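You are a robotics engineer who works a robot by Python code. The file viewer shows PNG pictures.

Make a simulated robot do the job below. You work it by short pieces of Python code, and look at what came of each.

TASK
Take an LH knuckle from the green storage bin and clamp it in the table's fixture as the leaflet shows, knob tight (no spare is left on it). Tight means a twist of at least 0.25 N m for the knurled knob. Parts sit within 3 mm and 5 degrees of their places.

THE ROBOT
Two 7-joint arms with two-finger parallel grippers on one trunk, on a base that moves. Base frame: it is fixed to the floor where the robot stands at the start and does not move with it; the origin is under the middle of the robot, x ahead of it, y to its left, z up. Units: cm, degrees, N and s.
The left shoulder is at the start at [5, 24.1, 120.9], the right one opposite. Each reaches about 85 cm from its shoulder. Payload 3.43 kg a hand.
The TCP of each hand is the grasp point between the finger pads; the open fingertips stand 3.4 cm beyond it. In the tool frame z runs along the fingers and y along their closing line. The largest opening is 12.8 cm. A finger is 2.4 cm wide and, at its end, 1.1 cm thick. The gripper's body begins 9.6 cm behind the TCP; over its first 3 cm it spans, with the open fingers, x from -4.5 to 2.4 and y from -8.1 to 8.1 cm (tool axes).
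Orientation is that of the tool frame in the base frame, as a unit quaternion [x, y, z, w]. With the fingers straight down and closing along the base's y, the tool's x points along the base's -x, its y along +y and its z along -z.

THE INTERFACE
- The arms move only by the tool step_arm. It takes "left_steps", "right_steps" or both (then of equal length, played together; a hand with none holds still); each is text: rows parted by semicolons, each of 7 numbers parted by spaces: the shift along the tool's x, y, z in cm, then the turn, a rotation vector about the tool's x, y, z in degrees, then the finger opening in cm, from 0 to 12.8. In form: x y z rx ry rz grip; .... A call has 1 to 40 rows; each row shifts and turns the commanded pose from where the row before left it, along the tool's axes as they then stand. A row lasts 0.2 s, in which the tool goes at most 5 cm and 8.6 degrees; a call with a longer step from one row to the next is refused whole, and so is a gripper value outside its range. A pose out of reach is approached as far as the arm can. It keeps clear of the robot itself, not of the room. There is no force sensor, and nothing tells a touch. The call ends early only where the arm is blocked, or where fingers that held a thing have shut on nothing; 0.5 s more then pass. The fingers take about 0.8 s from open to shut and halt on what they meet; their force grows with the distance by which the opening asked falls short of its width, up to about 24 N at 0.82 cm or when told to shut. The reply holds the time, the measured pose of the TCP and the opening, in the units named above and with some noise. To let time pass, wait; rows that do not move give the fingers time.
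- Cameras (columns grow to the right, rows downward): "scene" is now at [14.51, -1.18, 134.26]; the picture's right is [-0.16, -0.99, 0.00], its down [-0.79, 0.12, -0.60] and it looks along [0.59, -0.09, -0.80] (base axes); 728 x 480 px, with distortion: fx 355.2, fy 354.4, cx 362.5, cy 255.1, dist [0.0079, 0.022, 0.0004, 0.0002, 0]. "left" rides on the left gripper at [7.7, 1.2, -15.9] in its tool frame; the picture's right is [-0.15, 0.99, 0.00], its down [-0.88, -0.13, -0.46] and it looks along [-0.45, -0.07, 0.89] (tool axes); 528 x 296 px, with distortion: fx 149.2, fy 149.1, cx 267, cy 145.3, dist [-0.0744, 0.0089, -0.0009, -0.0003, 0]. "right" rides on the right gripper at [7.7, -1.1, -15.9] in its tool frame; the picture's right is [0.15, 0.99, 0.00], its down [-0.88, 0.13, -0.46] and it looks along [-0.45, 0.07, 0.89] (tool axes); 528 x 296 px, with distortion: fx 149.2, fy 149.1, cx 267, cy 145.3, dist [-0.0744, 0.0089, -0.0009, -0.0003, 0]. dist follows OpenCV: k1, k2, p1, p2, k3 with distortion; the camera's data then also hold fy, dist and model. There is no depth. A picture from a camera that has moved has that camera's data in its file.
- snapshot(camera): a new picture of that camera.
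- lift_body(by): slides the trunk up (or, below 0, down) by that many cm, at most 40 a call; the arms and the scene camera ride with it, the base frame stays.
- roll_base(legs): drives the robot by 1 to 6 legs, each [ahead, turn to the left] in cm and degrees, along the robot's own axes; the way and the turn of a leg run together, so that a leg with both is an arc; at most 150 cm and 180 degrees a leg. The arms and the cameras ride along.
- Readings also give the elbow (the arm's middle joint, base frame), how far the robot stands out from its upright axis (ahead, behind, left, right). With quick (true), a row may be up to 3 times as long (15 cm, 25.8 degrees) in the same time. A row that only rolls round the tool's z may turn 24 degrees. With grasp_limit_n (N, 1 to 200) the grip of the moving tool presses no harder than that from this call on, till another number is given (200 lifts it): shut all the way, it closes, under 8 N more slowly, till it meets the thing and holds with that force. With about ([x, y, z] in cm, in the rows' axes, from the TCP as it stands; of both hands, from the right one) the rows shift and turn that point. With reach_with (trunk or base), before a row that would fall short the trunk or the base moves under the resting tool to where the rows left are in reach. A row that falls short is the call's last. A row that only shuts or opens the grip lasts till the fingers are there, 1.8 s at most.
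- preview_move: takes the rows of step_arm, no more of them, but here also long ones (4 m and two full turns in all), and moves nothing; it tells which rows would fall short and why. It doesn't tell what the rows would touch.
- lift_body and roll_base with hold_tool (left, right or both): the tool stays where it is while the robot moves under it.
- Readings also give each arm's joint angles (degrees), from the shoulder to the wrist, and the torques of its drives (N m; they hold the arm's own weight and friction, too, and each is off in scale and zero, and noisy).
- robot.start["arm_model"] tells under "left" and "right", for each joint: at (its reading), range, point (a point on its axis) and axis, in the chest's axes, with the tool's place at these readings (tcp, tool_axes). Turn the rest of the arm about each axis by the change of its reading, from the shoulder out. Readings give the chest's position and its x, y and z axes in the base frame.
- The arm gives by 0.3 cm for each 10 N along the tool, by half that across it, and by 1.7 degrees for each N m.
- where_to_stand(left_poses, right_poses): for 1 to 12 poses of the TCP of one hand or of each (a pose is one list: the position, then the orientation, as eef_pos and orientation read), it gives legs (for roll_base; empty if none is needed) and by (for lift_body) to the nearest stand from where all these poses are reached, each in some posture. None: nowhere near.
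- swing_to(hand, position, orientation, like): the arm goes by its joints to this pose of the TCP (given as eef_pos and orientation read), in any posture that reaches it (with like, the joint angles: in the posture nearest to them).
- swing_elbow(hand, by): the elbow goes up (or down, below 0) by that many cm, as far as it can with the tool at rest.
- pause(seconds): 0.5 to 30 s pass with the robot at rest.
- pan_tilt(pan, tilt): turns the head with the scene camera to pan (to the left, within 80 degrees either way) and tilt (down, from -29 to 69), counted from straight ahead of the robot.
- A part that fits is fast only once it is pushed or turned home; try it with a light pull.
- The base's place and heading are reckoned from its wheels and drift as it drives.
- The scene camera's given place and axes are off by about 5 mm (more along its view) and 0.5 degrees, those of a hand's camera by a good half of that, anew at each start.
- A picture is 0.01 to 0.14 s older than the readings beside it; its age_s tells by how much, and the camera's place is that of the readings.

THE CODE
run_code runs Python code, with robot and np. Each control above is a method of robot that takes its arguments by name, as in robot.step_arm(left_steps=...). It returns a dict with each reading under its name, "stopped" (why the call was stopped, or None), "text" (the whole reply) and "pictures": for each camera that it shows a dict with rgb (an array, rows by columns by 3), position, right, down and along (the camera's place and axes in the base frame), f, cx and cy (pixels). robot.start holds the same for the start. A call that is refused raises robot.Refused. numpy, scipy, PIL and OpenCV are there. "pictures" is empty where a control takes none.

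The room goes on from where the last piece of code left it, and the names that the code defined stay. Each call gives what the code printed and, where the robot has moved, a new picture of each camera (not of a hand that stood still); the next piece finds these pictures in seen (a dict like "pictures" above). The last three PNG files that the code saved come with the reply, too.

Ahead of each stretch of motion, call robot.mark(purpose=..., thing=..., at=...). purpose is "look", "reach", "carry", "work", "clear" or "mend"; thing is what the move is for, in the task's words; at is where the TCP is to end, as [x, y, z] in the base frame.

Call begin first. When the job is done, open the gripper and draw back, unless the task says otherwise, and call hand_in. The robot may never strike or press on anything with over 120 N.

Request:
begin()

```text
The code runs in /workdir/runs/start0.
t: 0.0
left_eef_pos: [43.98, 2.07, 113.53]
left_orientation: [-0.001, 1.0, 0.001, 0.001]
left_width: 12.8
left_joint angles: [124.9, 12.4, -106.5, 85.0, 124.5, -86.2, 66.5]
left_joint torques: [13.18, 1.46, 4.18, -3.03, -0.05, 0.02, 0.04]
left_elbow: [30.47, 28.84, 138.13]
right_eef_pos: [31.79, -39.62, 118.13]
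right_orientation: [0.0, 1.0, -0.001, 0.0]
right_width: 12.78
right_joint angles: [-2.2, 108.4, 31.5, 112.1, -60.7, 108.1, -147.6]
right_joint torques: [4.74, 9.42, 6.07, -3.39, 0.04, 0.17, 0.02]
right_elbow: [7.12, -53.48, 131.68]
trunk travel left (down, up): [-38.0, 2.1]
robot x, y, heading: [0.4, 0.22, -0.4]
stands out: [48.5, 28.0, 35.4, 60.2]
chest position: [0.04, -0.04, 120.85]
chest axes: [[1.0, 0.0, 0.0], [0.0, 1.0, 0.0], [0.0, 0.0, 1.0]]
head pan, tilt: [-8.9, 53.2]
at 0 s; pictures: scene, right, left
```

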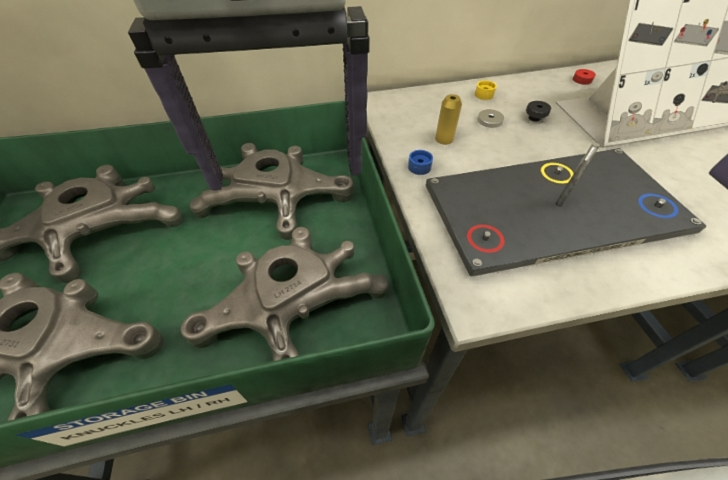

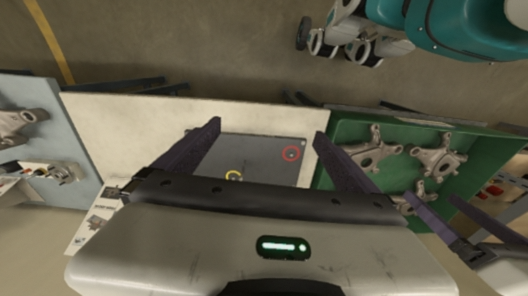

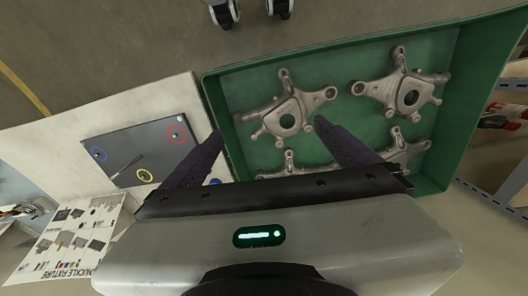

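```python
from PIL import Image
import cv2
print(robot.start.keys())
print(robot.start['arm_model'])
for k,p in robot.start['pictures'].items():
    print(k,{a:b for a,b in p.items() if a!='rgb'})
P0=robot.start['pictures']
def save(p,name,box=None,s=2):
    im=Image.fromarray(p['rgb'] if isinstance(p,dict) else p)
    if box: im=im.crop(box)
    im=im.resize((int(im.width*s),int(im.height*s)),Image.LANCZOS); im.save(name)
robot.mark(purpose="look",thing="leaflet",at=[31.79,-39.62,118.13])
r=robot.pan_tilt(pan=-42,tilt=36)
print(r['text'])
r=robot.snapshot(camera="scene")
p1=r['pictures']['scene']
print({a:b for a,b in p1.items() if a!='rgb'})
save(p1,'a.png')
```

```text
dict_keys(['stopped', 'text', 't', 'left_eef_pos', 'left_orientation', 'left_width', 'left_joint angles', 'left_joint torques', 'left_elbow', 'right_eef_pos', 'right_orientation', 'right_width', 'right_joint angles', 'right_joint torques', 'right_elbow', 'trunk travel left (down, up)', 'robot x, y, heading', 'stands out', 'chest position', 'chest axes', 'head pan, tilt', 'pictures', 'arm_model'])
{'left': {'at': [124.87, 12.4, -106.45, 85.04, 124.53, -86.16, 66.52], 'range': [[-66.0, 170.0], [-23.0, 147.0], [-147.0, 147.0], [2.0, 144.0], [-164.0, 164.0], [-115.0, 115.0], [-172.0, 172.0]], 'point': [[5.0, 17.68, 0.0], [5.0, 24.12, 0.0], [12.45, 26.11, 5.19], [30.5, 28.9, 17.08], [35.87, 20.71, 17.58], [44.01, 2.05, 16.24], [44.02, 2.05, 10.74]], 'axis': [[0.0, -1.0, 0.0], [-0.5717, 0.0, 0.8204], [-0.8013, -0.2148, -0.5584], [0.4984, 0.2766, -0.8216], [-0.399, 0.9146, 0.0659], [-0.9166, -0.3998, -0.0007], [-0.0011, 0.0008, 1.0]], 'slides': [False, False, False, False, False, False, False], 'tcp': [44.04, 2.03, -7.36], 'tool_axes': [[-1.0, -0.0016, -0.0011], [-0.0016, 1.0, -0.0008], [0.0011, -0.0008, -1.0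]]}, 'right': {'at': [-2.22, 108.44, 31.48, 112.1, -60.68, 108.09, -147.62], 'range': [[-66.0, 170.0], [-23.0, 147.0], [-147.0, 147.0], [2.0, 144.0], [-164.0, 164.0], [-115.0, 115.0], [-172.0, 172.0]], 'point': [[5.0, -17.67, 0.0], [5.0, -24.11, 0.0], [5.11, -32.94, 2.94], [7.12, -53.19, 10.72], [15.51, -49.93, 14.62], [31.88, -39.53, 20.93], [31.88, -39.54, 15.43]], 'axis': [[0.0, -1.0, 0.0], [-0.9993, 0.0, 0.0387], [0.0122, -0.9487, 0.3161], [-0.4905, 0.2698, 0.8287], [0.8028, 0.5099, 0.3091], [-0.5359, 0.8443, -0.0012], [-0.0006, -0.0018, -1.0]], 'slides': [False, False, False, False, False, False, False], 'tcp': [31.87, -39.57, -2.67], 'tool_axes': [[-1.0, -0.0003, 0.0006], [-0.0003, 1.0, -0.0018], [-0.0006, -0.0018, -1.0]]}}
scene {'position': array([ 14.51,  -1.18, 134.26]), 'right': array([-0.1551, -0.9879,  0.    ]), 'down': array([-0.7914,  0.1242, -0.5985]), 'along': array([ 0.5913, -0.0928, -0.8011]), 'f': 355.2, 'cx': 362.5, 'cy': 255.1, 'fy': 354.4, 'dist': array([0.0079, 0.022 , 0.0004, 0.0002, 0.    ]), 'model': 'radial', 'age_s': 0.103}
right {'position': array([ 24.22, -40.68, 134.09]), 'right': array([-0.1475,  0.9891, -0.0014]), 'down': array([0.8806, 0.1319, 0.4551]), 'along': array([ 0.4503,  0.0659, -0.8904]), 'f': 149.2, 'cx': 267.0, 'cy': 145.3, 'fy': 149.1, 'dist': array([-0.0744,  0.0089, -0.0009, -0.0003,  0.    ]), 'model': 'radial', 'age_s': 0.091}
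left {'position': array([ 36.24,   3.18, 129.24]), 'right': array([1.450e-01, 9.895e-01, 6.000e-04]), 'down': array([ 0.8802, -0.1293,  0.4565]), 'along': array([ 0.4518, -0.0656, -0.8897]), 'f': 149.2, 'cx': 267.0, 'cy': 145.3, 'fy': 149.1, 'dist': array([-0.0744,  0.0089, -0.0009, -0.0003,  0.    ]), 'model': 'radial', 'age_s': 0.086}
t: 1.4
left_eef_pos: [43.98, 2.08, 113.53]
left_orientation: [-0.001, 1.0, 0.001, 0.001]
left_width: 12.8
left_joint angles: [124.9, 12.4, -106.5, 85.0, 124.5, -86.2, 66.5]
left_joint torques: [13.13, 1.44, 4.11, -2.96, -0.06, 0.03, 0.05]
left_elbow: [30.47, 28.84, 138.13]
right_eef_pos: [31.79, -39.62, 118.13]
right_orientation: [0.0, 1.0, -0.001, 0.0]
right_width: 12.78
right_joint angles: [-2.2, 108.4, 31.5, 112.1, -60.7, 108.1, -147.6]
right_joint torques: [4.99, 9.34, 5.97, -3.39, 0.06, 0.15, 0.0]
right_elbow: [7.12, -53.48, 131.68]
trunk travel left (down, up): [-38.0, 2.1]
robot x, y, heading: [0.4, 0.22, -0.4]
stands out: [48.5, 28.0, 35.4, 60.2]
chest position: [0.04, -0.04, 120.85]
chest axes: [[1.0, 0.0, 0.0], [0.0, 1.0, 0.0], [0.0, 0.0, 1.0]]
head pan, tilt: [-41.9, 36.1]
{'position': array([ 13.72,  -6.04, 136.77]), 'right': array([-0.6684, -0.7438,  0.    ]), 'down': array([-0.4379,  0.3936, -0.8083]), 'along': array([ 0.6012, -0.5403, -0.5888]), 'f': 355.2, 'cx': 362.5, 'cy': 255.1, 'fy': 354.4, 'dist': array([0.0079, 0.022 , 0.0004, 0.0002, 0.    ]), 'model': 'radial', 'age_s': 0.087}
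at 1 s; pictures: scene, a.png
```

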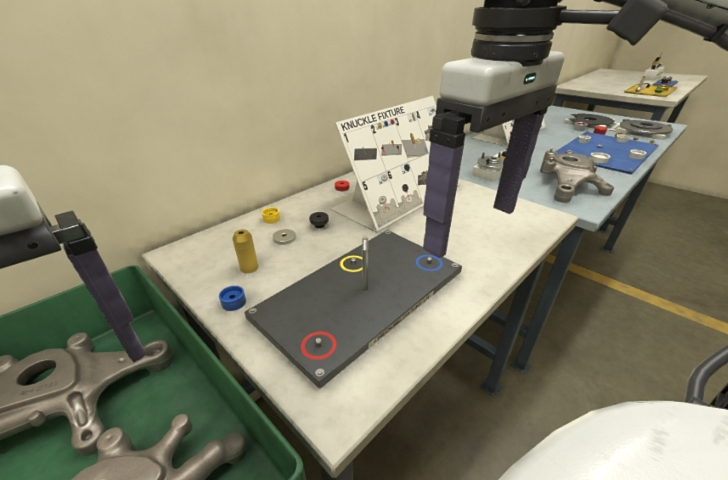

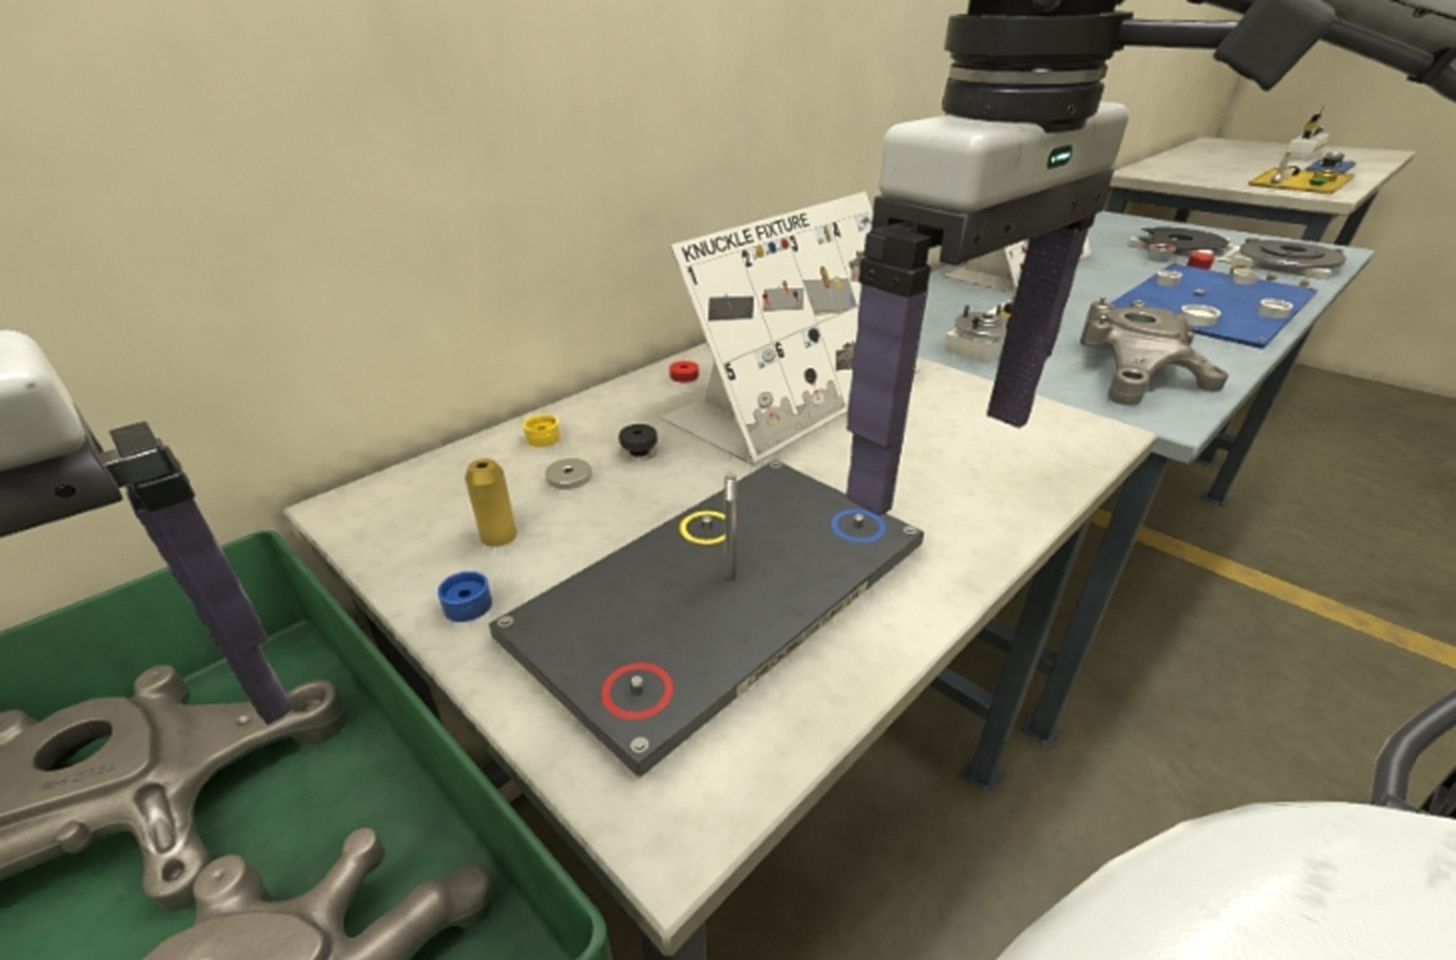

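```python
from scipy.spatial.transform import Rotation as Rot
def K(p): return np.array([[p['f'],0,p['cx']],[0,p['fy'],p['cy']],[0,0,1.]])
def ray(p,uv):
    n=cv2.undistortPointsIter(np.array([[uv]],float),K(p),np.array(p['dist'],float),None,None,(cv2.TERM_CRITERIA_COUNT|cv2.TERM_CRITERIA_EPS,100,1e-10))[0,0]
    d=n[0]*np.array(p['right'])+n[1]*np.array(p['down'])+np.array(p['along'])
    return np.array(p['position'],float),d/np.linalg.norm(d)
def onz(p,uv,z):
    o,d=ray(p,uv); return o+d*(z-o[2])/d[2]
def proj(p,X):
    X=np.atleast_2d(np.array(X,float))-p['position']
    C=np.stack([X@p['right'],X@p['down'],X@p['along']],1)
    return cv2.projectPoints(C,np.zeros(3),np.zeros(3),K(p),np.array(p['dist'],float))[0][:,0]
def tri(*obs):
    A=np.zeros((3,3));b=np.zeros(3)
    for p,uv in obs:
        o,d=ray(p,uv);M=np.eye(3)-np.outer(d,d);A+=M;b+=M@o
    X=np.linalg.solve(A,b)
    return X.round(2),[np.round(proj(p,X)[0]-uv,1) for p,uv in obs]
np.set_printoptions(suppress=True,precision=3)
save(P0['left'],'a.png',s=3)
save(P0['scene'],'b.png',s=2)
save(P0['right'],'c.png',s=3)
```

```text
at 1 s; pictures: a.png, b.png, c.png
```

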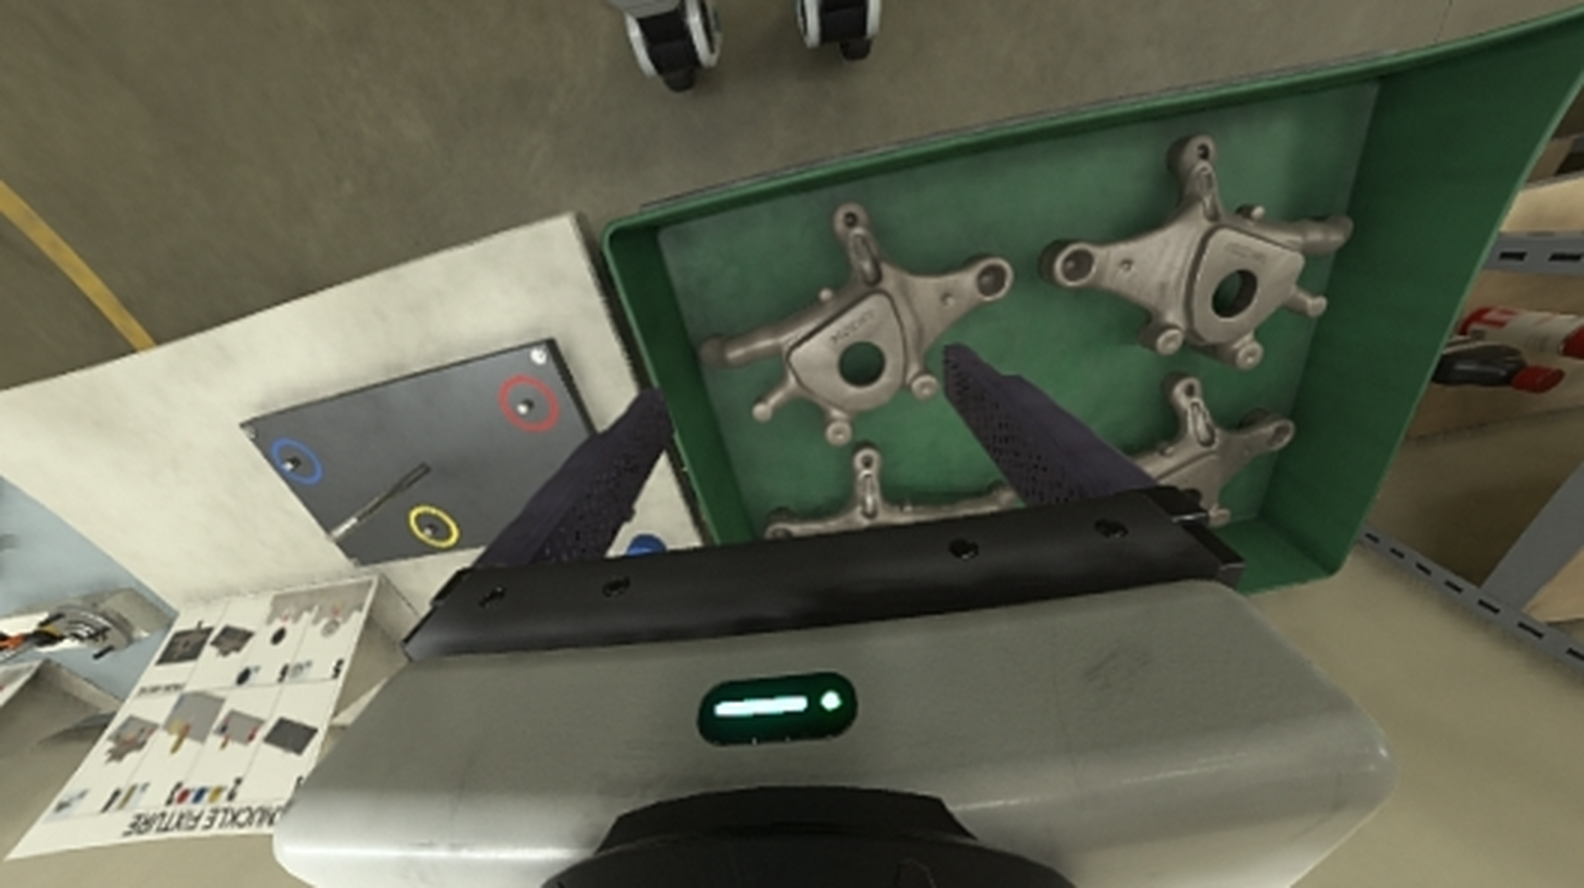

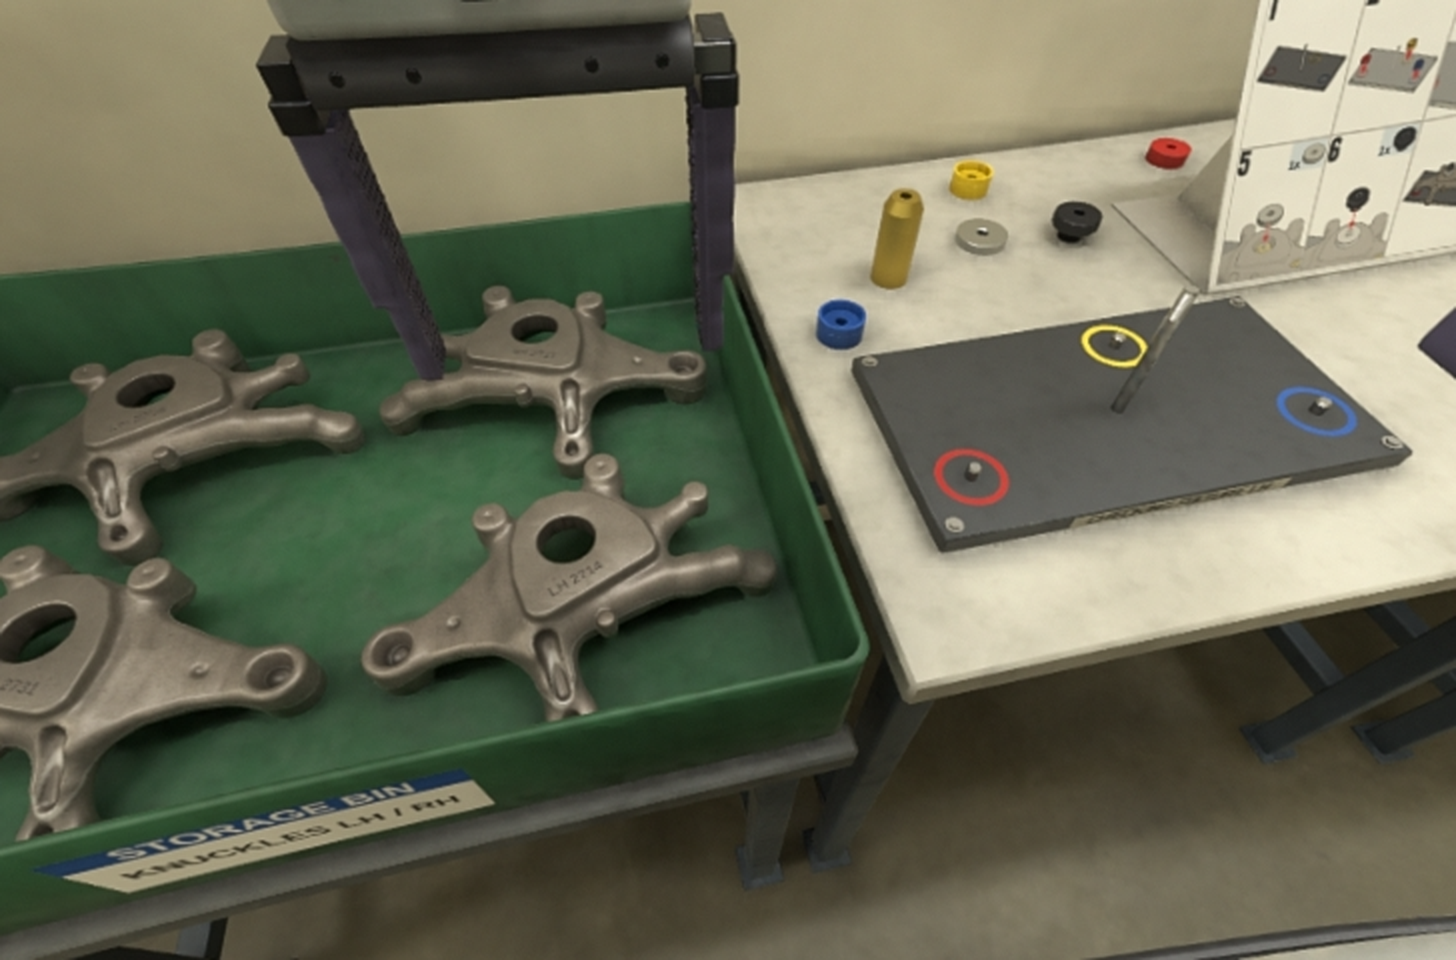

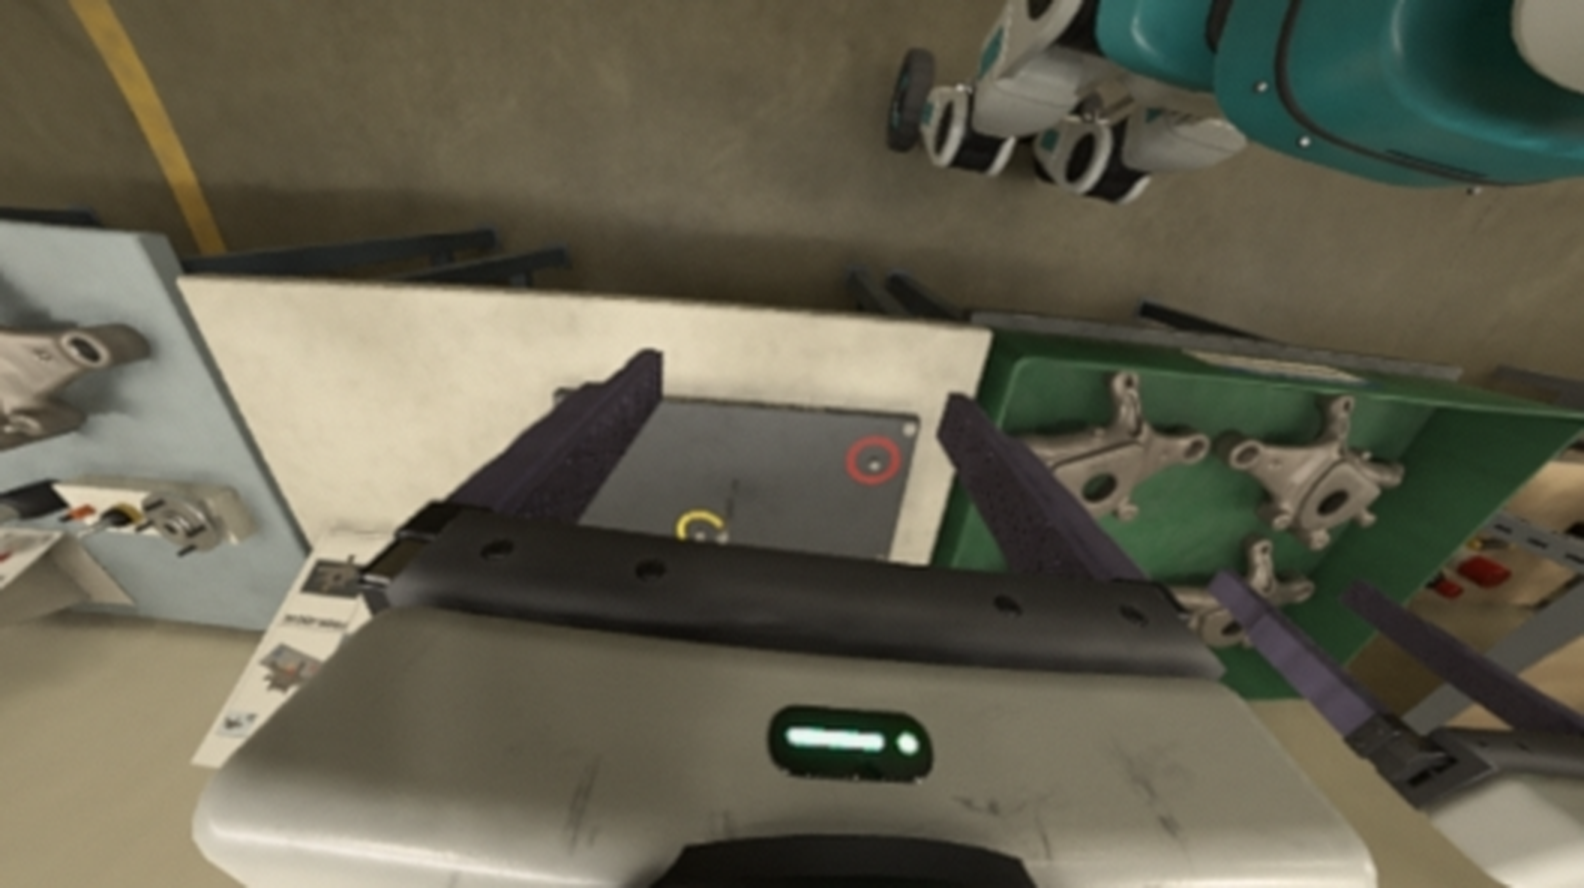

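```python
S0,L0,R0=P0['scene'],P0['left'],P0['right']
def u(x,y,s): return np.array([(x+.5)/s-.5,(y+.5)/s-.5])
print('red pin top',tri((S0,u(974,466,2)),(p1,u(637,681,2)),(L0,u(524,408,3)),(R0,u(874,465,3))))
print('red ring',tri((S0,u(971,477,2)),(p1,u(637,690,2)),(L0,u(528,403,3)),(R0,u(873,460,3))))
print('yel ring',tri((S0,u(1114,346,2)),(p1,u(706,527,2)),(L0,u(434,526,3))))
print('blue ring',tri((S0,u(1317,411,2)),(p1,u(858,525,2)),(L0,u(297,461,3))))
print('stud base',tri((S0,u(1118,409,2)),(p1,u(731,577,2)),(L0,u(427,467,3)),(R0,u(736,481,3))))
print('stud top',tri((S0,u(1190,291,2)),(p1,u(730,478,2)),(L0,u(335,533,3))))
print('table corner',tri((S0,u(914,688,2)),(p1,u(667,931,2)),(L0,u(573,212,3)),(R0,u(990,330,3))))
print('bore',tri((S0,u(566,539,2)),(L0,u(862,364,3)),(R0,u(1100,489,3))))
print('leaf BL',tri((S0,u(1210,290,2)),(p1,u(753,463,2)),(L0,u(380,574,3))))
print('leaf TR',tri((p1,u(866,192,2)),(L0,u(6,858,3)),(R0,u(194,763,3))))
```

```text
red pin top (array([ 49.99, -28.11,  87.83]), [array([-0.5,  1.1]), array([-0.2, -0.1]), array([-0.5,  0.7]), array([ 0.1, -0.2])])
red ring (array([ 49.85, -28.09,  86.77]), [array([-0.6,  0.2]), array([ 0.6, -0.1]), array([-0.1,  0.6]), array([ 0.2, -0.4])])
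yel ring (array([ 63.78, -48.07,  86.79]), [array([-1. ,  0.7]), array([0.3, 0.2]), array([-0.5,  0.4])])
blue ring (array([ 52.44, -61.73,  86.6 ]), [array([-1.8,  0.9]), array([0.4, 0. ]), array([-0.7,  0.5])])
stud base (array([ 55.64, -44.48,  86.54]), [array([-1.1,  0.8]), array([-0.1,  0.2]), array([-0.7,  0.5]), array([-0. , -0.1])])
stud top (array([ 55.36, -44.02,  99.5 ]), [array([-1.7,  2.2]), array([-0.1,  0.3]), array([-1.4,  1.2])])
table corner (array([ 32.97, -18.  ,  84.43]), [array([-0.9,  0.3]), array([0.2, 2.8]), array([-1.2,  0.6]), array([-0. ,  0.5])])
bore (array([52.69,  7.48, 81.36]), [array([-0.4, -0.2]), array([-0.2,  0.6]), array([ 0.2, -0.5])])
leaf BL (array([ 71.82, -63.42,  85.51]), [array([-2.3,  1.7]), array([ 0.5, -0.4]), array([-0.8,  0.6])])
leaf TR (array([  89.87, -104.54,  111.02]), [array([-0.5, -0.3]), array([-2.1,  1.6]), array([ 0.9, -1.5])])
at 1 s; pictures: none, as the robot has not moved
```

```python
def avg(cam,n=8):
    ps=[robot.snapshot(camera=cam)['pictures'][cam] for i in range(n)]
    p=dict(ps[-1]); p['rgb']=np.mean([q['rgb'].astype(float) for q in ps],0).round().astype(np.uint8)
    for k in ('position','right','down','along'): p[k]=np.mean([q[k] for q in ps],0)
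    return p
S1=avg('scene')
save(S1,'a.png',(320,85,460,240),7)
save(S0,'b.png',(395,55,610,185),7)
save(S0,'c.png',(590,0,728,150),7)
for n,a,b in [('blue',(841,314),(464,587)),('yel',(972,171),(541,423)),('red',(1169,147),(684,367)),('sleeve',(906,195),(484,465)),('washer',(982,233),(568,470)),('knob',(1078,213),(638,434))]:
    print(n,tri((S0,u(*a,2)),(p1,u(*b,2))),onz(S0,u(*a,2),87),onz(p1,u(*b,2),87))
```

```text
blue (array([ 72.76, -22.57,  87.04]), [array([0.2, 0.5]), array([-0.4, -0.4])]) [ 72.964 -22.587  87.   ] [ 72.64  -22.588  87.   ]
yel (array([ 98.72, -46.59,  86.73]), [array([0.1, 0.3]), array([-0.2, -0.2])]) [ 98.392 -46.365  87.   ] [ 98.112 -46.35   87.   ]
red (array([100.32, -74.42,  86.45]), [array([0.1, 0.6]), array([-0.3, -0.3])]) [ 99.593 -73.677  87.   ] [ 99.102 -73.576  87.   ]
sleeve (array([ 81.27, -30.67,  94.57]), [array([0.2, 0.6]), array([-0.4, -0.4])]) [ 94.265 -36.322  87.   ] [ 93.138 -35.072  87.   ]
washer (array([ 85.23, -42.78,  86.72]), [array([0. , 0.1]), array([-0. , -0.1])]) [ 84.845 -42.538  87.   ] [ 84.788 -42.565  87.   ]
knob (array([ 83.37, -52.75,  89.16]), [array([0.2, 0.6]), array([-0.4, -0.4])]) [ 86.947 -55.295  87.   ] [ 86.281 -54.812  87.   ]
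at 1 s; pictures: a.png, b.png, c.png
```

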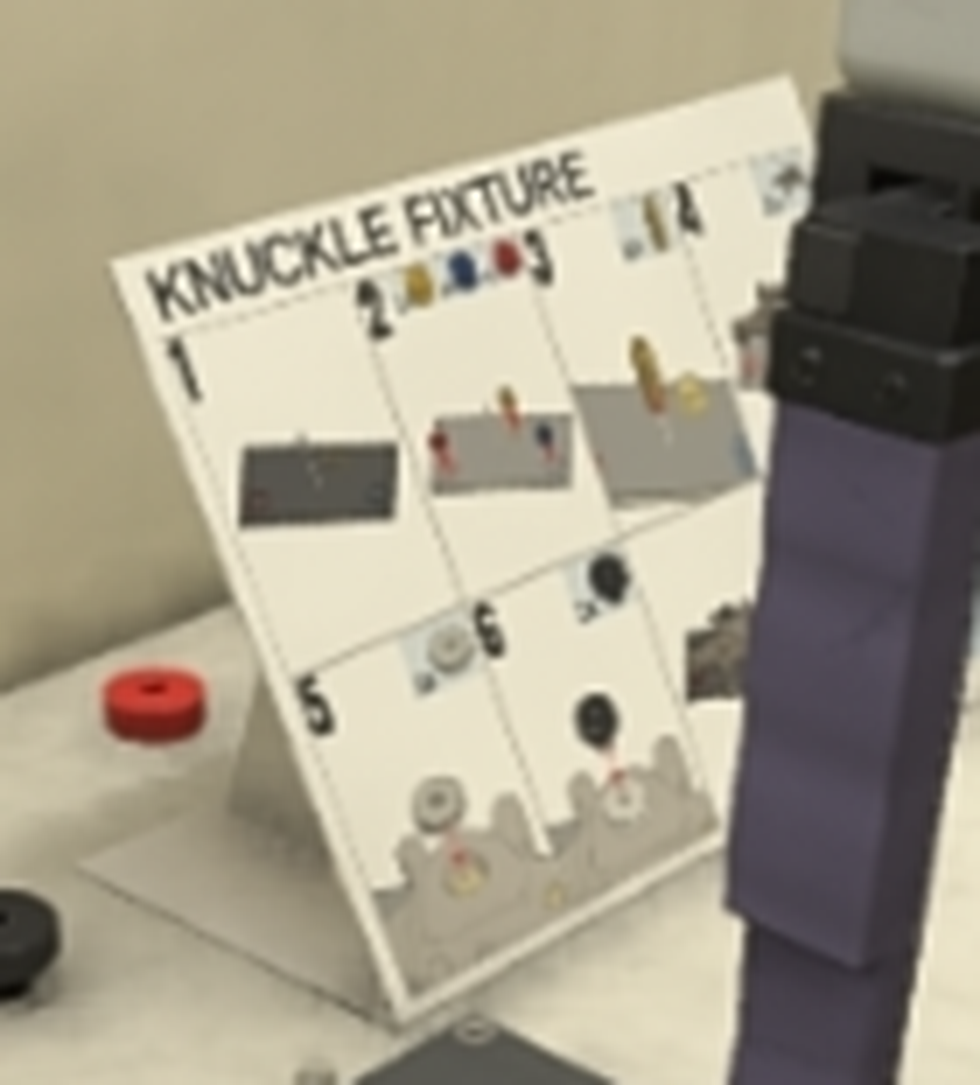

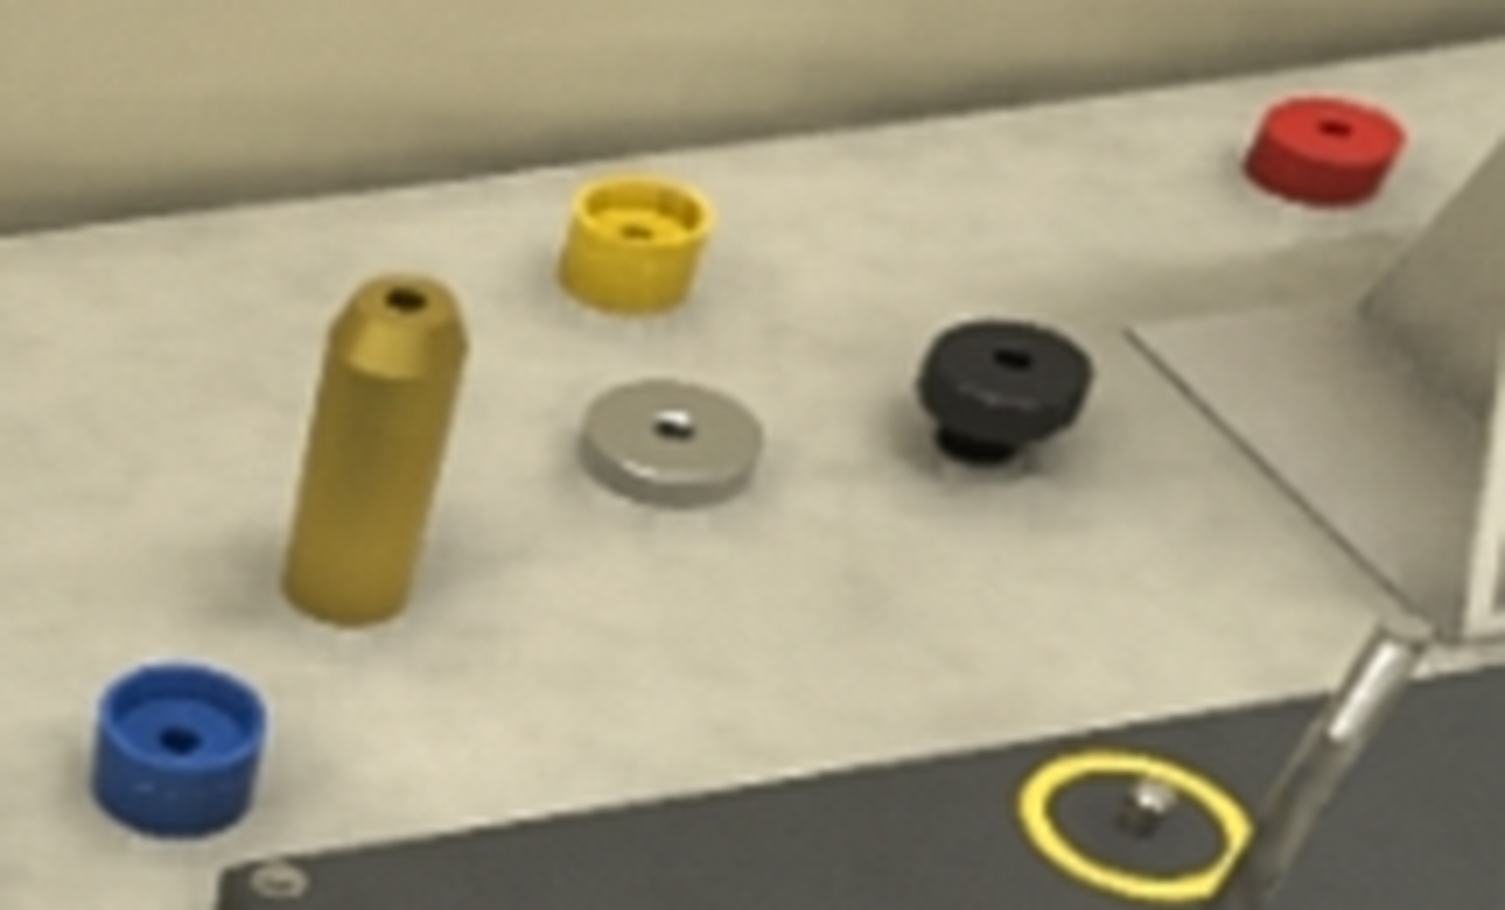

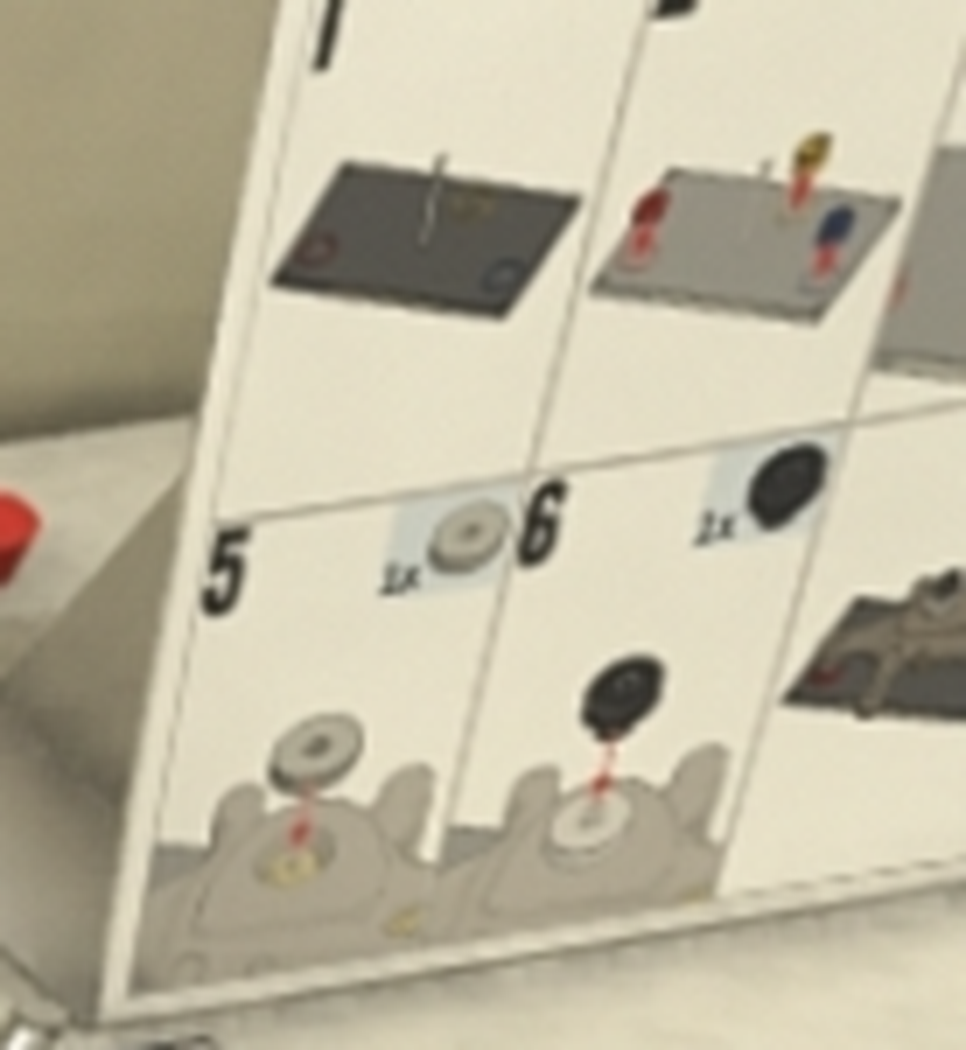

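```python
zt=84.8
print('leaf BL',onz(S0,u(1210,290,2),zt),onz(p1,u(753,463,2),zt))
print('leaf foot back',onz(S0,u(1112,204,2),zt),onz(p1,u(662,417,2),zt))
print('leaf BR',onz(L0,u(178,612,3),zt),onz(R0,u(318,538,3),zt))
for z in (105,108,111,114): print('TL',z,onz(p1,u(672,244,2),z),'TR',onz(p1,u(866,192,2),z),onz(L0,u(6,858,3),z),onz(R0,u(194,763,3),z))
print('table FL',onz(S0,u(914,688,2),zt),onz(p1,u(667,931,2),zt),onz(L0,u(573,212,3),zt),onz(R0,u(990,330,3),zt))
print('table FR',onz(p1,u(1155,434,2),zt),onz(R0,u(180,278,3),zt))
print('table BL',onz(p1,u(284,512,2),zt),'back edge',onz(S0,u(737,185,2),zt),onz(S0,u(1230,121,2),zt))
print('leg foot',onz(S0,u(828,850,2),0),onz(p1,u(983,775,2),0),onz(p1,u(1042,738,2),0),'bin leg',onz(S0,u(760,865,2),0))
print('caster',tri((L0,u(680,88,3)),(R0,u(990,172,3))),tri((L0,u(856,58,3)),(R0,u(1125,200,3))))
for z in (0,10,20): print('wheel',onz(R0,u(900,150,3),z),onz(R0,u(915,48,3),z))
for z in (30,50,70,85,100,110): print('teal',onz(R0,u(1440,187,3),z),onz(R0,u(1215,80,3),z),onz(R0,u(1100,40,3),z),'white',onz(R0,u(1560,88,3),z))
for z in (100,110,120,125): print('shoulder',onz(p1,u(1290,802,2),z),onz(p1,u(1000,958,2),z))
print('bin rim',tri((S0,u(864,650,2)),(L0,u(606,228,3)),(R0,u(1018,360,3))))
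```

```text
leaf BL [ 73.11  -65.137  84.8  ] [ 72.536 -63.959  84.8  ]
leaf foot back [ 91.517 -62.881  84.8  ] [ 91.234 -62.744  84.8  ]
leaf BR [  76.653 -109.338   84.8  ] [  77.993 -109.112   84.8  ]
TL 105 [104.687 -76.519 105.   ] TR [ 107.177 -127.244  105.   ] [ 106.299 -137.65   105.   ] [ 108.721 -122.559  105.   ]
TL 108 [ 96.097 -69.863 108.   ] TR [  98.352 -115.798  108.   ] [  97.628 -120.221  108.   ] [ 100.007 -114.115  108.   ]
TL 111 [ 87.507 -63.208 111.   ] TR [  89.527 -104.353  111.   ] [  88.958 -102.791  111.   ] [  91.292 -105.671  111.   ]
TL 114 [ 78.917 -56.553 114.   ] TR [ 80.702 -92.908 114.   ] [ 80.287 -85.362 114.   ] [ 82.578 -97.227 114.   ]
table FL [ 32.86 -18.01  84.8 ] [ 33.135 -18.112  84.8  ] [ 32.913 -17.453  84.8  ] [ 32.748 -18.206  84.8  ]
table FR [  39.28  -112.682   84.8  ] [  39.271 -113.062   84.8  ]
table BL [102.967 -13.092  84.8  ] back edge [103.887 -16.738  84.8  ] [108.696 -88.912  84.8  ]
leg foot [ 38.195 -22.872   0.   ] [  44.093 -107.999    0.   ] [  40.397 -126.302    0.   ] bin leg [ 37.693 -10.795   0.   ]
caster (array([ 15.02, -11.58,  50.92]), [array([-0.4, -5.2]), array([-2.1,  3.9])]) (array([14.45, 14.63, 48.44]), [array([ 0.6, -5.7]), array([-2.7,  3.7])])
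wheel [  5.439 -17.896   0.   ] [-16.977 -19.213   0.   ]
wheel [  6.84  -19.595  10.   ] [-13.904 -20.814  10.   ]
wheel [  8.24  -21.295  20.   ] [-10.832 -22.415  20.   ]
teal [ -8.185 102.343  30.   ] [-14.855  37.187  30.   ] [-15.912  10.905  30.   ] white [-27.394 112.038  30.   ]
teal [-1.959 74.862 50.   ] [-7.347 22.226 50.   ] [-8.201  0.993 50.   ] white [-17.477  82.695  50.   ]
teal [ 4.268 47.381 70.   ] [ 0.161  7.264 70.   ] [-0.49  -8.918 70.   ] white [-7.559 53.351 70.   ]
teal [ 8.937 26.771 85.   ] [ 5.792 -3.957 85.   ] [  5.293 -16.352  85.   ] white [-0.122 31.344 85.   ]
teal [ 13.607   6.161 100.   ] [ 11.423 -15.178 100.   ] [ 11.076 -23.786 100.   ] white [  7.316   9.336 100.   ]
teal [ 16.72  -7.58 110.  ] [ 15.177 -22.659 110.   ] [ 14.932 -28.741 110.   ] white [ 12.275  -5.336 110.   ]
shoulder [  9.863 -44.699 100.   ] [ 16.164 -25.513 100.   ]
shoulder [ 10.912 -34.185 110.   ] [ 15.499 -20.217 110.   ]
shoulder [ 11.961 -23.671 120.   ] [ 14.835 -14.921 120.   ]
shoulder [ 12.485 -18.415 125.   ] [ 14.502 -12.273 125.   ]
bin rim (array([ 35.18, -14.52,  86.5 ]), [array([-0.7,  2.9]), array([-0.9,  1.7]), array([0.6, 0.1])])
at 1 s; pictures: none, as the robot has not moved
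```

```python
L1=avg('left');R1=avg('right')
save(S0,'a.png',(170,215,400,370),6)
save(L1,'b.png',(225,58,345,155),10)
save(R1,'c.png',(330,115,480,195),10)
```

```text
at 1 s; pictures: a.png, b.png, c.png
```

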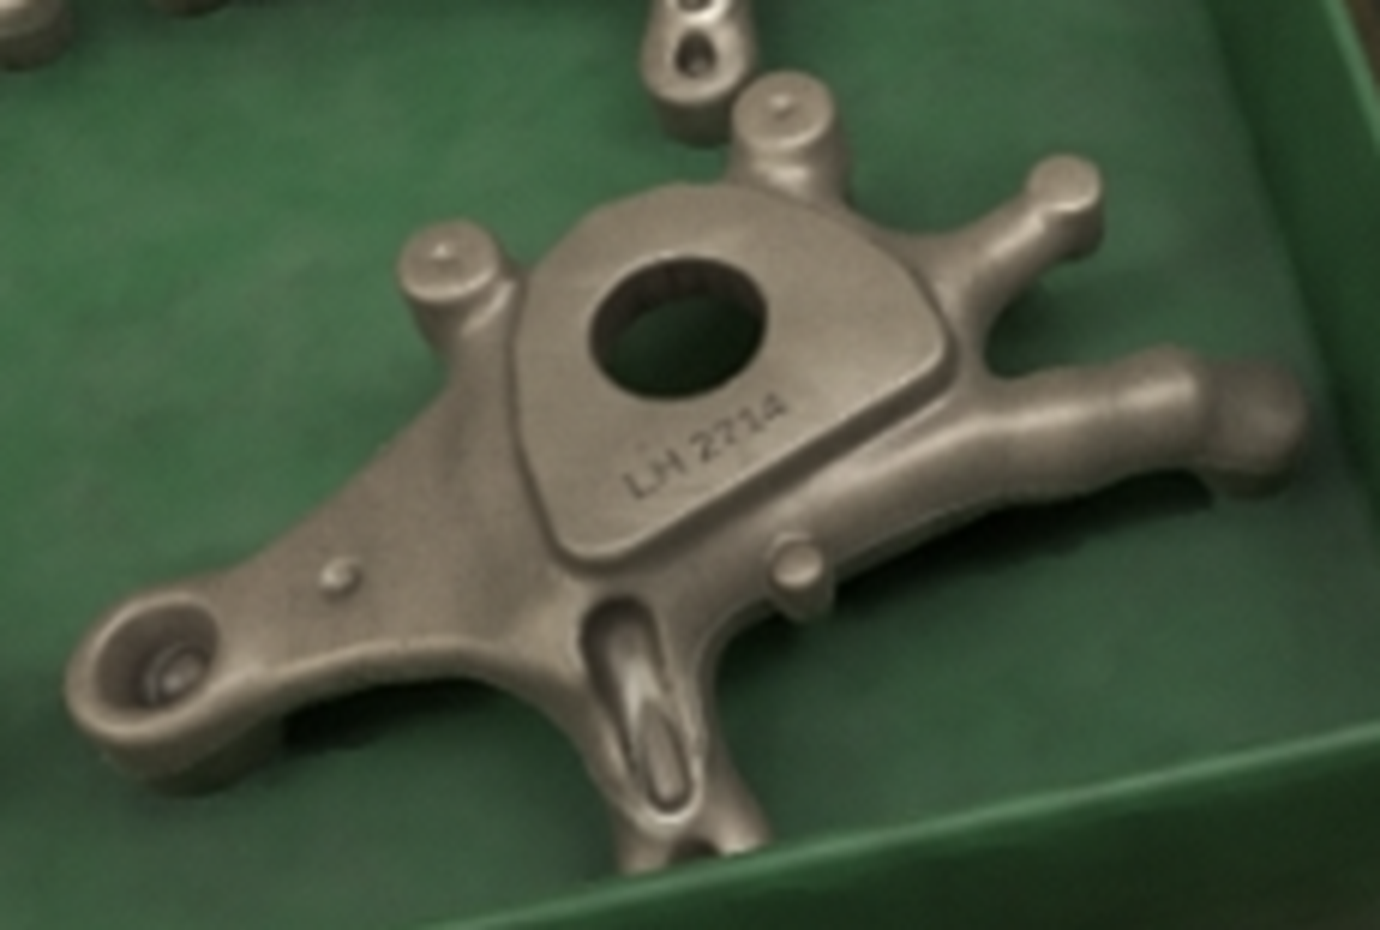

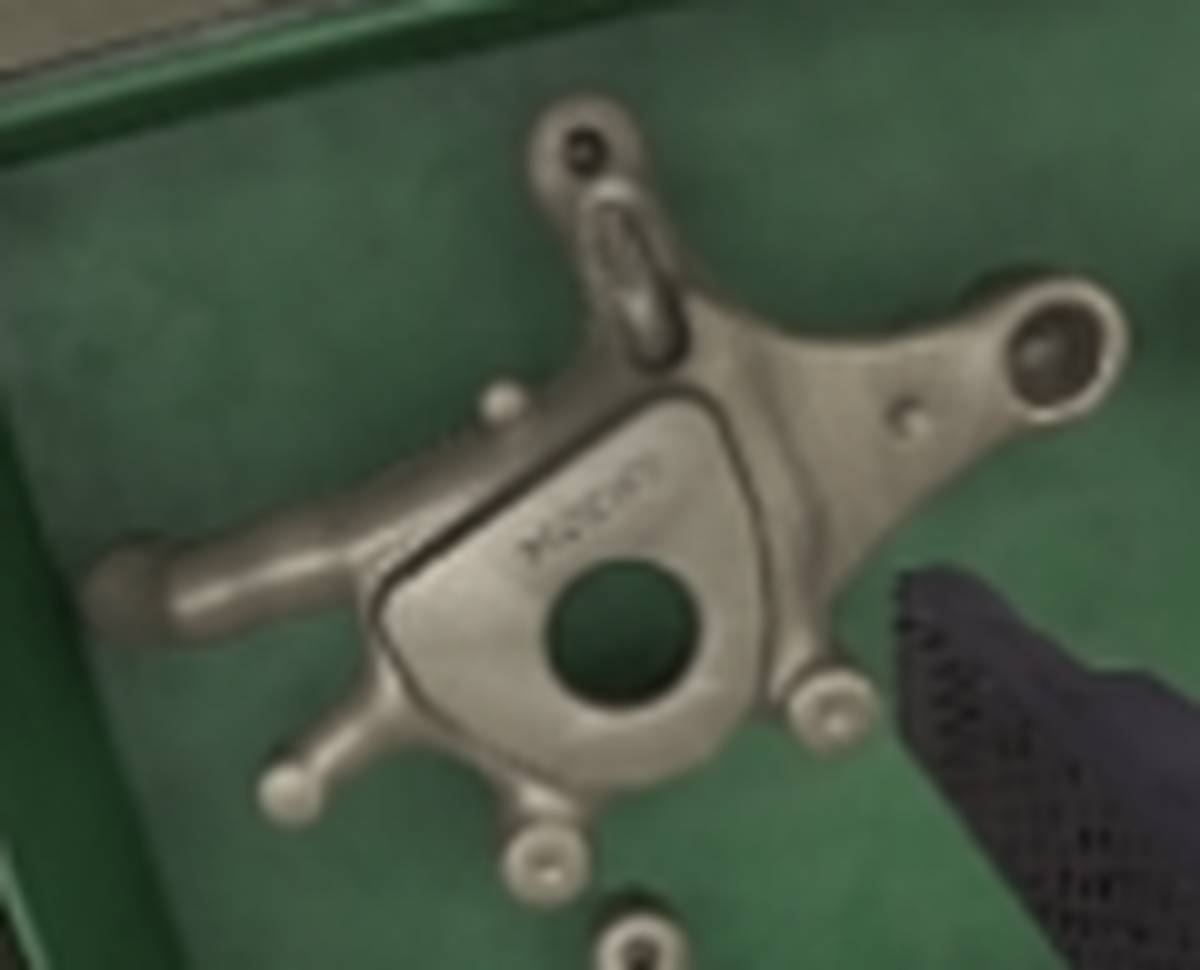

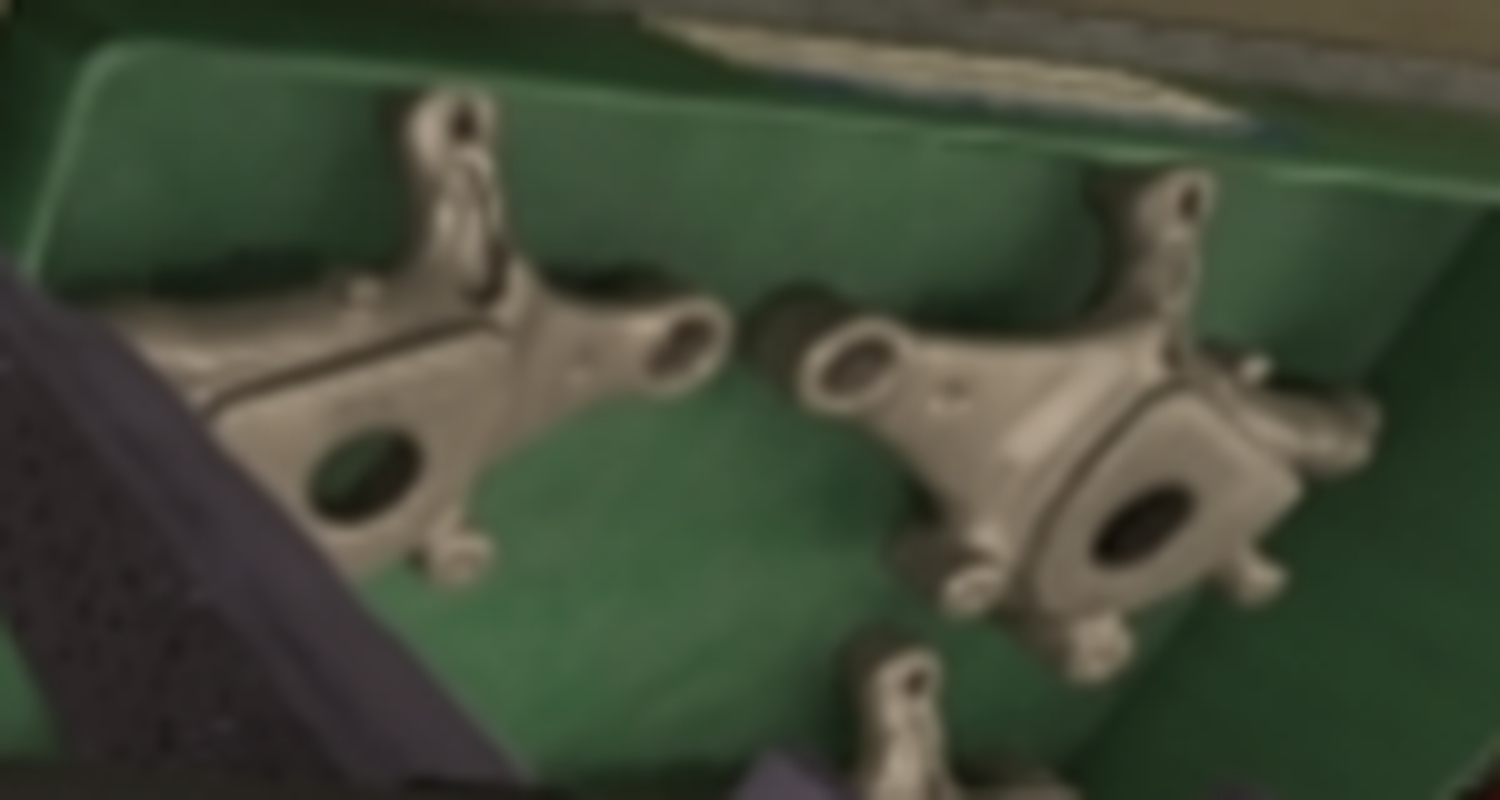

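```python
def uu(x,y,s,o): return u(x,y,s)+np.array(o)
a=lambda x,y:(S0,uu(x,y,6,(170,215)))
b=lambda x,y:(L1,uu(x,y,10,(225,58)))
c=lambda x,y:(R1,uu(x,y,10,(330,115)))
KF={}
for n,o in dict(bore=[a(679,328),b(622,634),c(366,475)],eye=[a(157,657),b(1060,350),c(682,346)],bossL=[a(446,260),b(833,712),c(463,555)],bossM=[a(783,110),b(546,866)],bossR=[a(1064,183),b(290,795)],nub=[a(797,560),b(503,402),c(361,292)],dot=[a(340,577),b(910,420),c(585,365)],tie=[b(584,151),c(462,122)],tip=[a(1255,410),b(135,592)],padc1=[a(590,550),b(690,400),c(495,335)],padc2=[a(942,355),b(385,610)]).items():
    t=tri(*o);KF[n]=t[0];print(n,t)
def ortho(p,z,x0,x1,y0,y1,s=30,grid=5,name=None):
    # top view: up = +x, left = +y
    H=int((x1-x0)*s);W=int((y1-y0)*s)
    xs=x1-(np.arange(H)+.5)/s; ys=y1-(np.arange(W)+.5)/s
    X,Y=np.meshgrid(xs,ys,indexing='ij')
    P=np.stack([X,Y,np.full_like(X,z)],-1)-p['position']
    xc=P@p['right']/(P@p['along']);yc=P@p['down']/(P@p['along'])
    k1,k2,p1_,p2_,_=p['dist'];r2=xc*xc+yc*yc;f=1+k1*r2+k2*r2*r2
    U=(xc*f+2*p1_*xc*yc+p2_*(r2+2*xc*xc))*p['f']+p['cx'];V=(yc*f+p1_*(r2+2*yc*yc)+2*p2_*xc*yc)*p['fy']+p['cy']
    im=cv2.remap(p['rgb'],U.astype(np.float32),V.astype(np.float32),cv2.INTER_CUBIC)
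    if grid:
        o=im.copy()
        for x in np.arange(np.ceil(x0/grid)*grid,x1,grid):
            r=int((x1-x)*s);cv2.line(o,(0,r),(W,r),(0,255,255),1);cv2.putText(im,'%g'%x,(2,r-2),0,.5,(255,255,0),1);cv2.putText(o,'%g'%x,(2,r-2),0,.5,(255,255,0),1)
        for y in np.arange(np.ceil(y0/grid)*grid,y1,grid):
            r=int((y1-y)*s);cv2.line(o,(r,0),(r,H),(0,255,255),1);cv2.putText(im,'%g'%y,(r+2,14),0,.5,(255,255,0),1);cv2.putText(o,'%g'%y,(r+2,14),0,.5,(255,255,0),1)
        im=cv2.addWeighted(im,.7,o,.3,0)
    if name: Image.fromarray(im).save(name)
    return im
ortho(L1,80,32,66,-14,28,name='a.png')
ortho(S0,86.7,40,76,-70,-20,s=25,name='b.png');
```

```text
bore (array([52.64,  7.45, 81.23]), [array([-0.1,  0.4]), array([-0.1,  0.4]), array([ 0.2, -0.1])])
eye (array([46.01, 23.28, 77.44]), [array([-0.6,  0.7]), array([-0.5,  0.4]), array([0.2, 0.1])])
bossL (array([56.43, 14.51, 81.01]), [array([0. , 0.6]), array([-0.1,  0.1]), array([0.1, 0.2])])
bossM (array([60.73,  3.96, 81.4 ]), [array([-0.4,  0.1]), array([-0.2,  0.1])])
bossR (array([57.05, -4.75, 80.46]), [array([-0.3,  0.1]), array([-0.1,  0.1])])
nub (array([44.89,  4.47, 79.7 ]), [array([0.3, 1.2]), array([-0.1,  0.7]), array([0.3, 0.1])])
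dot (array([47.37, 17.97, 78.29]), [array([-0.5,  0.4]), array([-0.3, -0. ]), array([0. , 0.2])])
tie (array([37.81,  8.21, 76.12]), [array([-0. ,  0.3]), array([ 0.2, -0.2])])
tip (array([50.06, -9.7 , 76.35]), [array([-1.1,  0.6]), array([-0.6,  0.3])])
padc1 (array([45.37, 10.16, 81.12]), [array([-0.5,  1. ]), array([-0.5,  0.6]), array([0.3, 0.1])])
padc2 (array([50.61, -0.27, 81.07]), [array([-0.2,  0.1]), array([-0.1,  0.1])])
at 1 s; pictures: a.png, b.png
```

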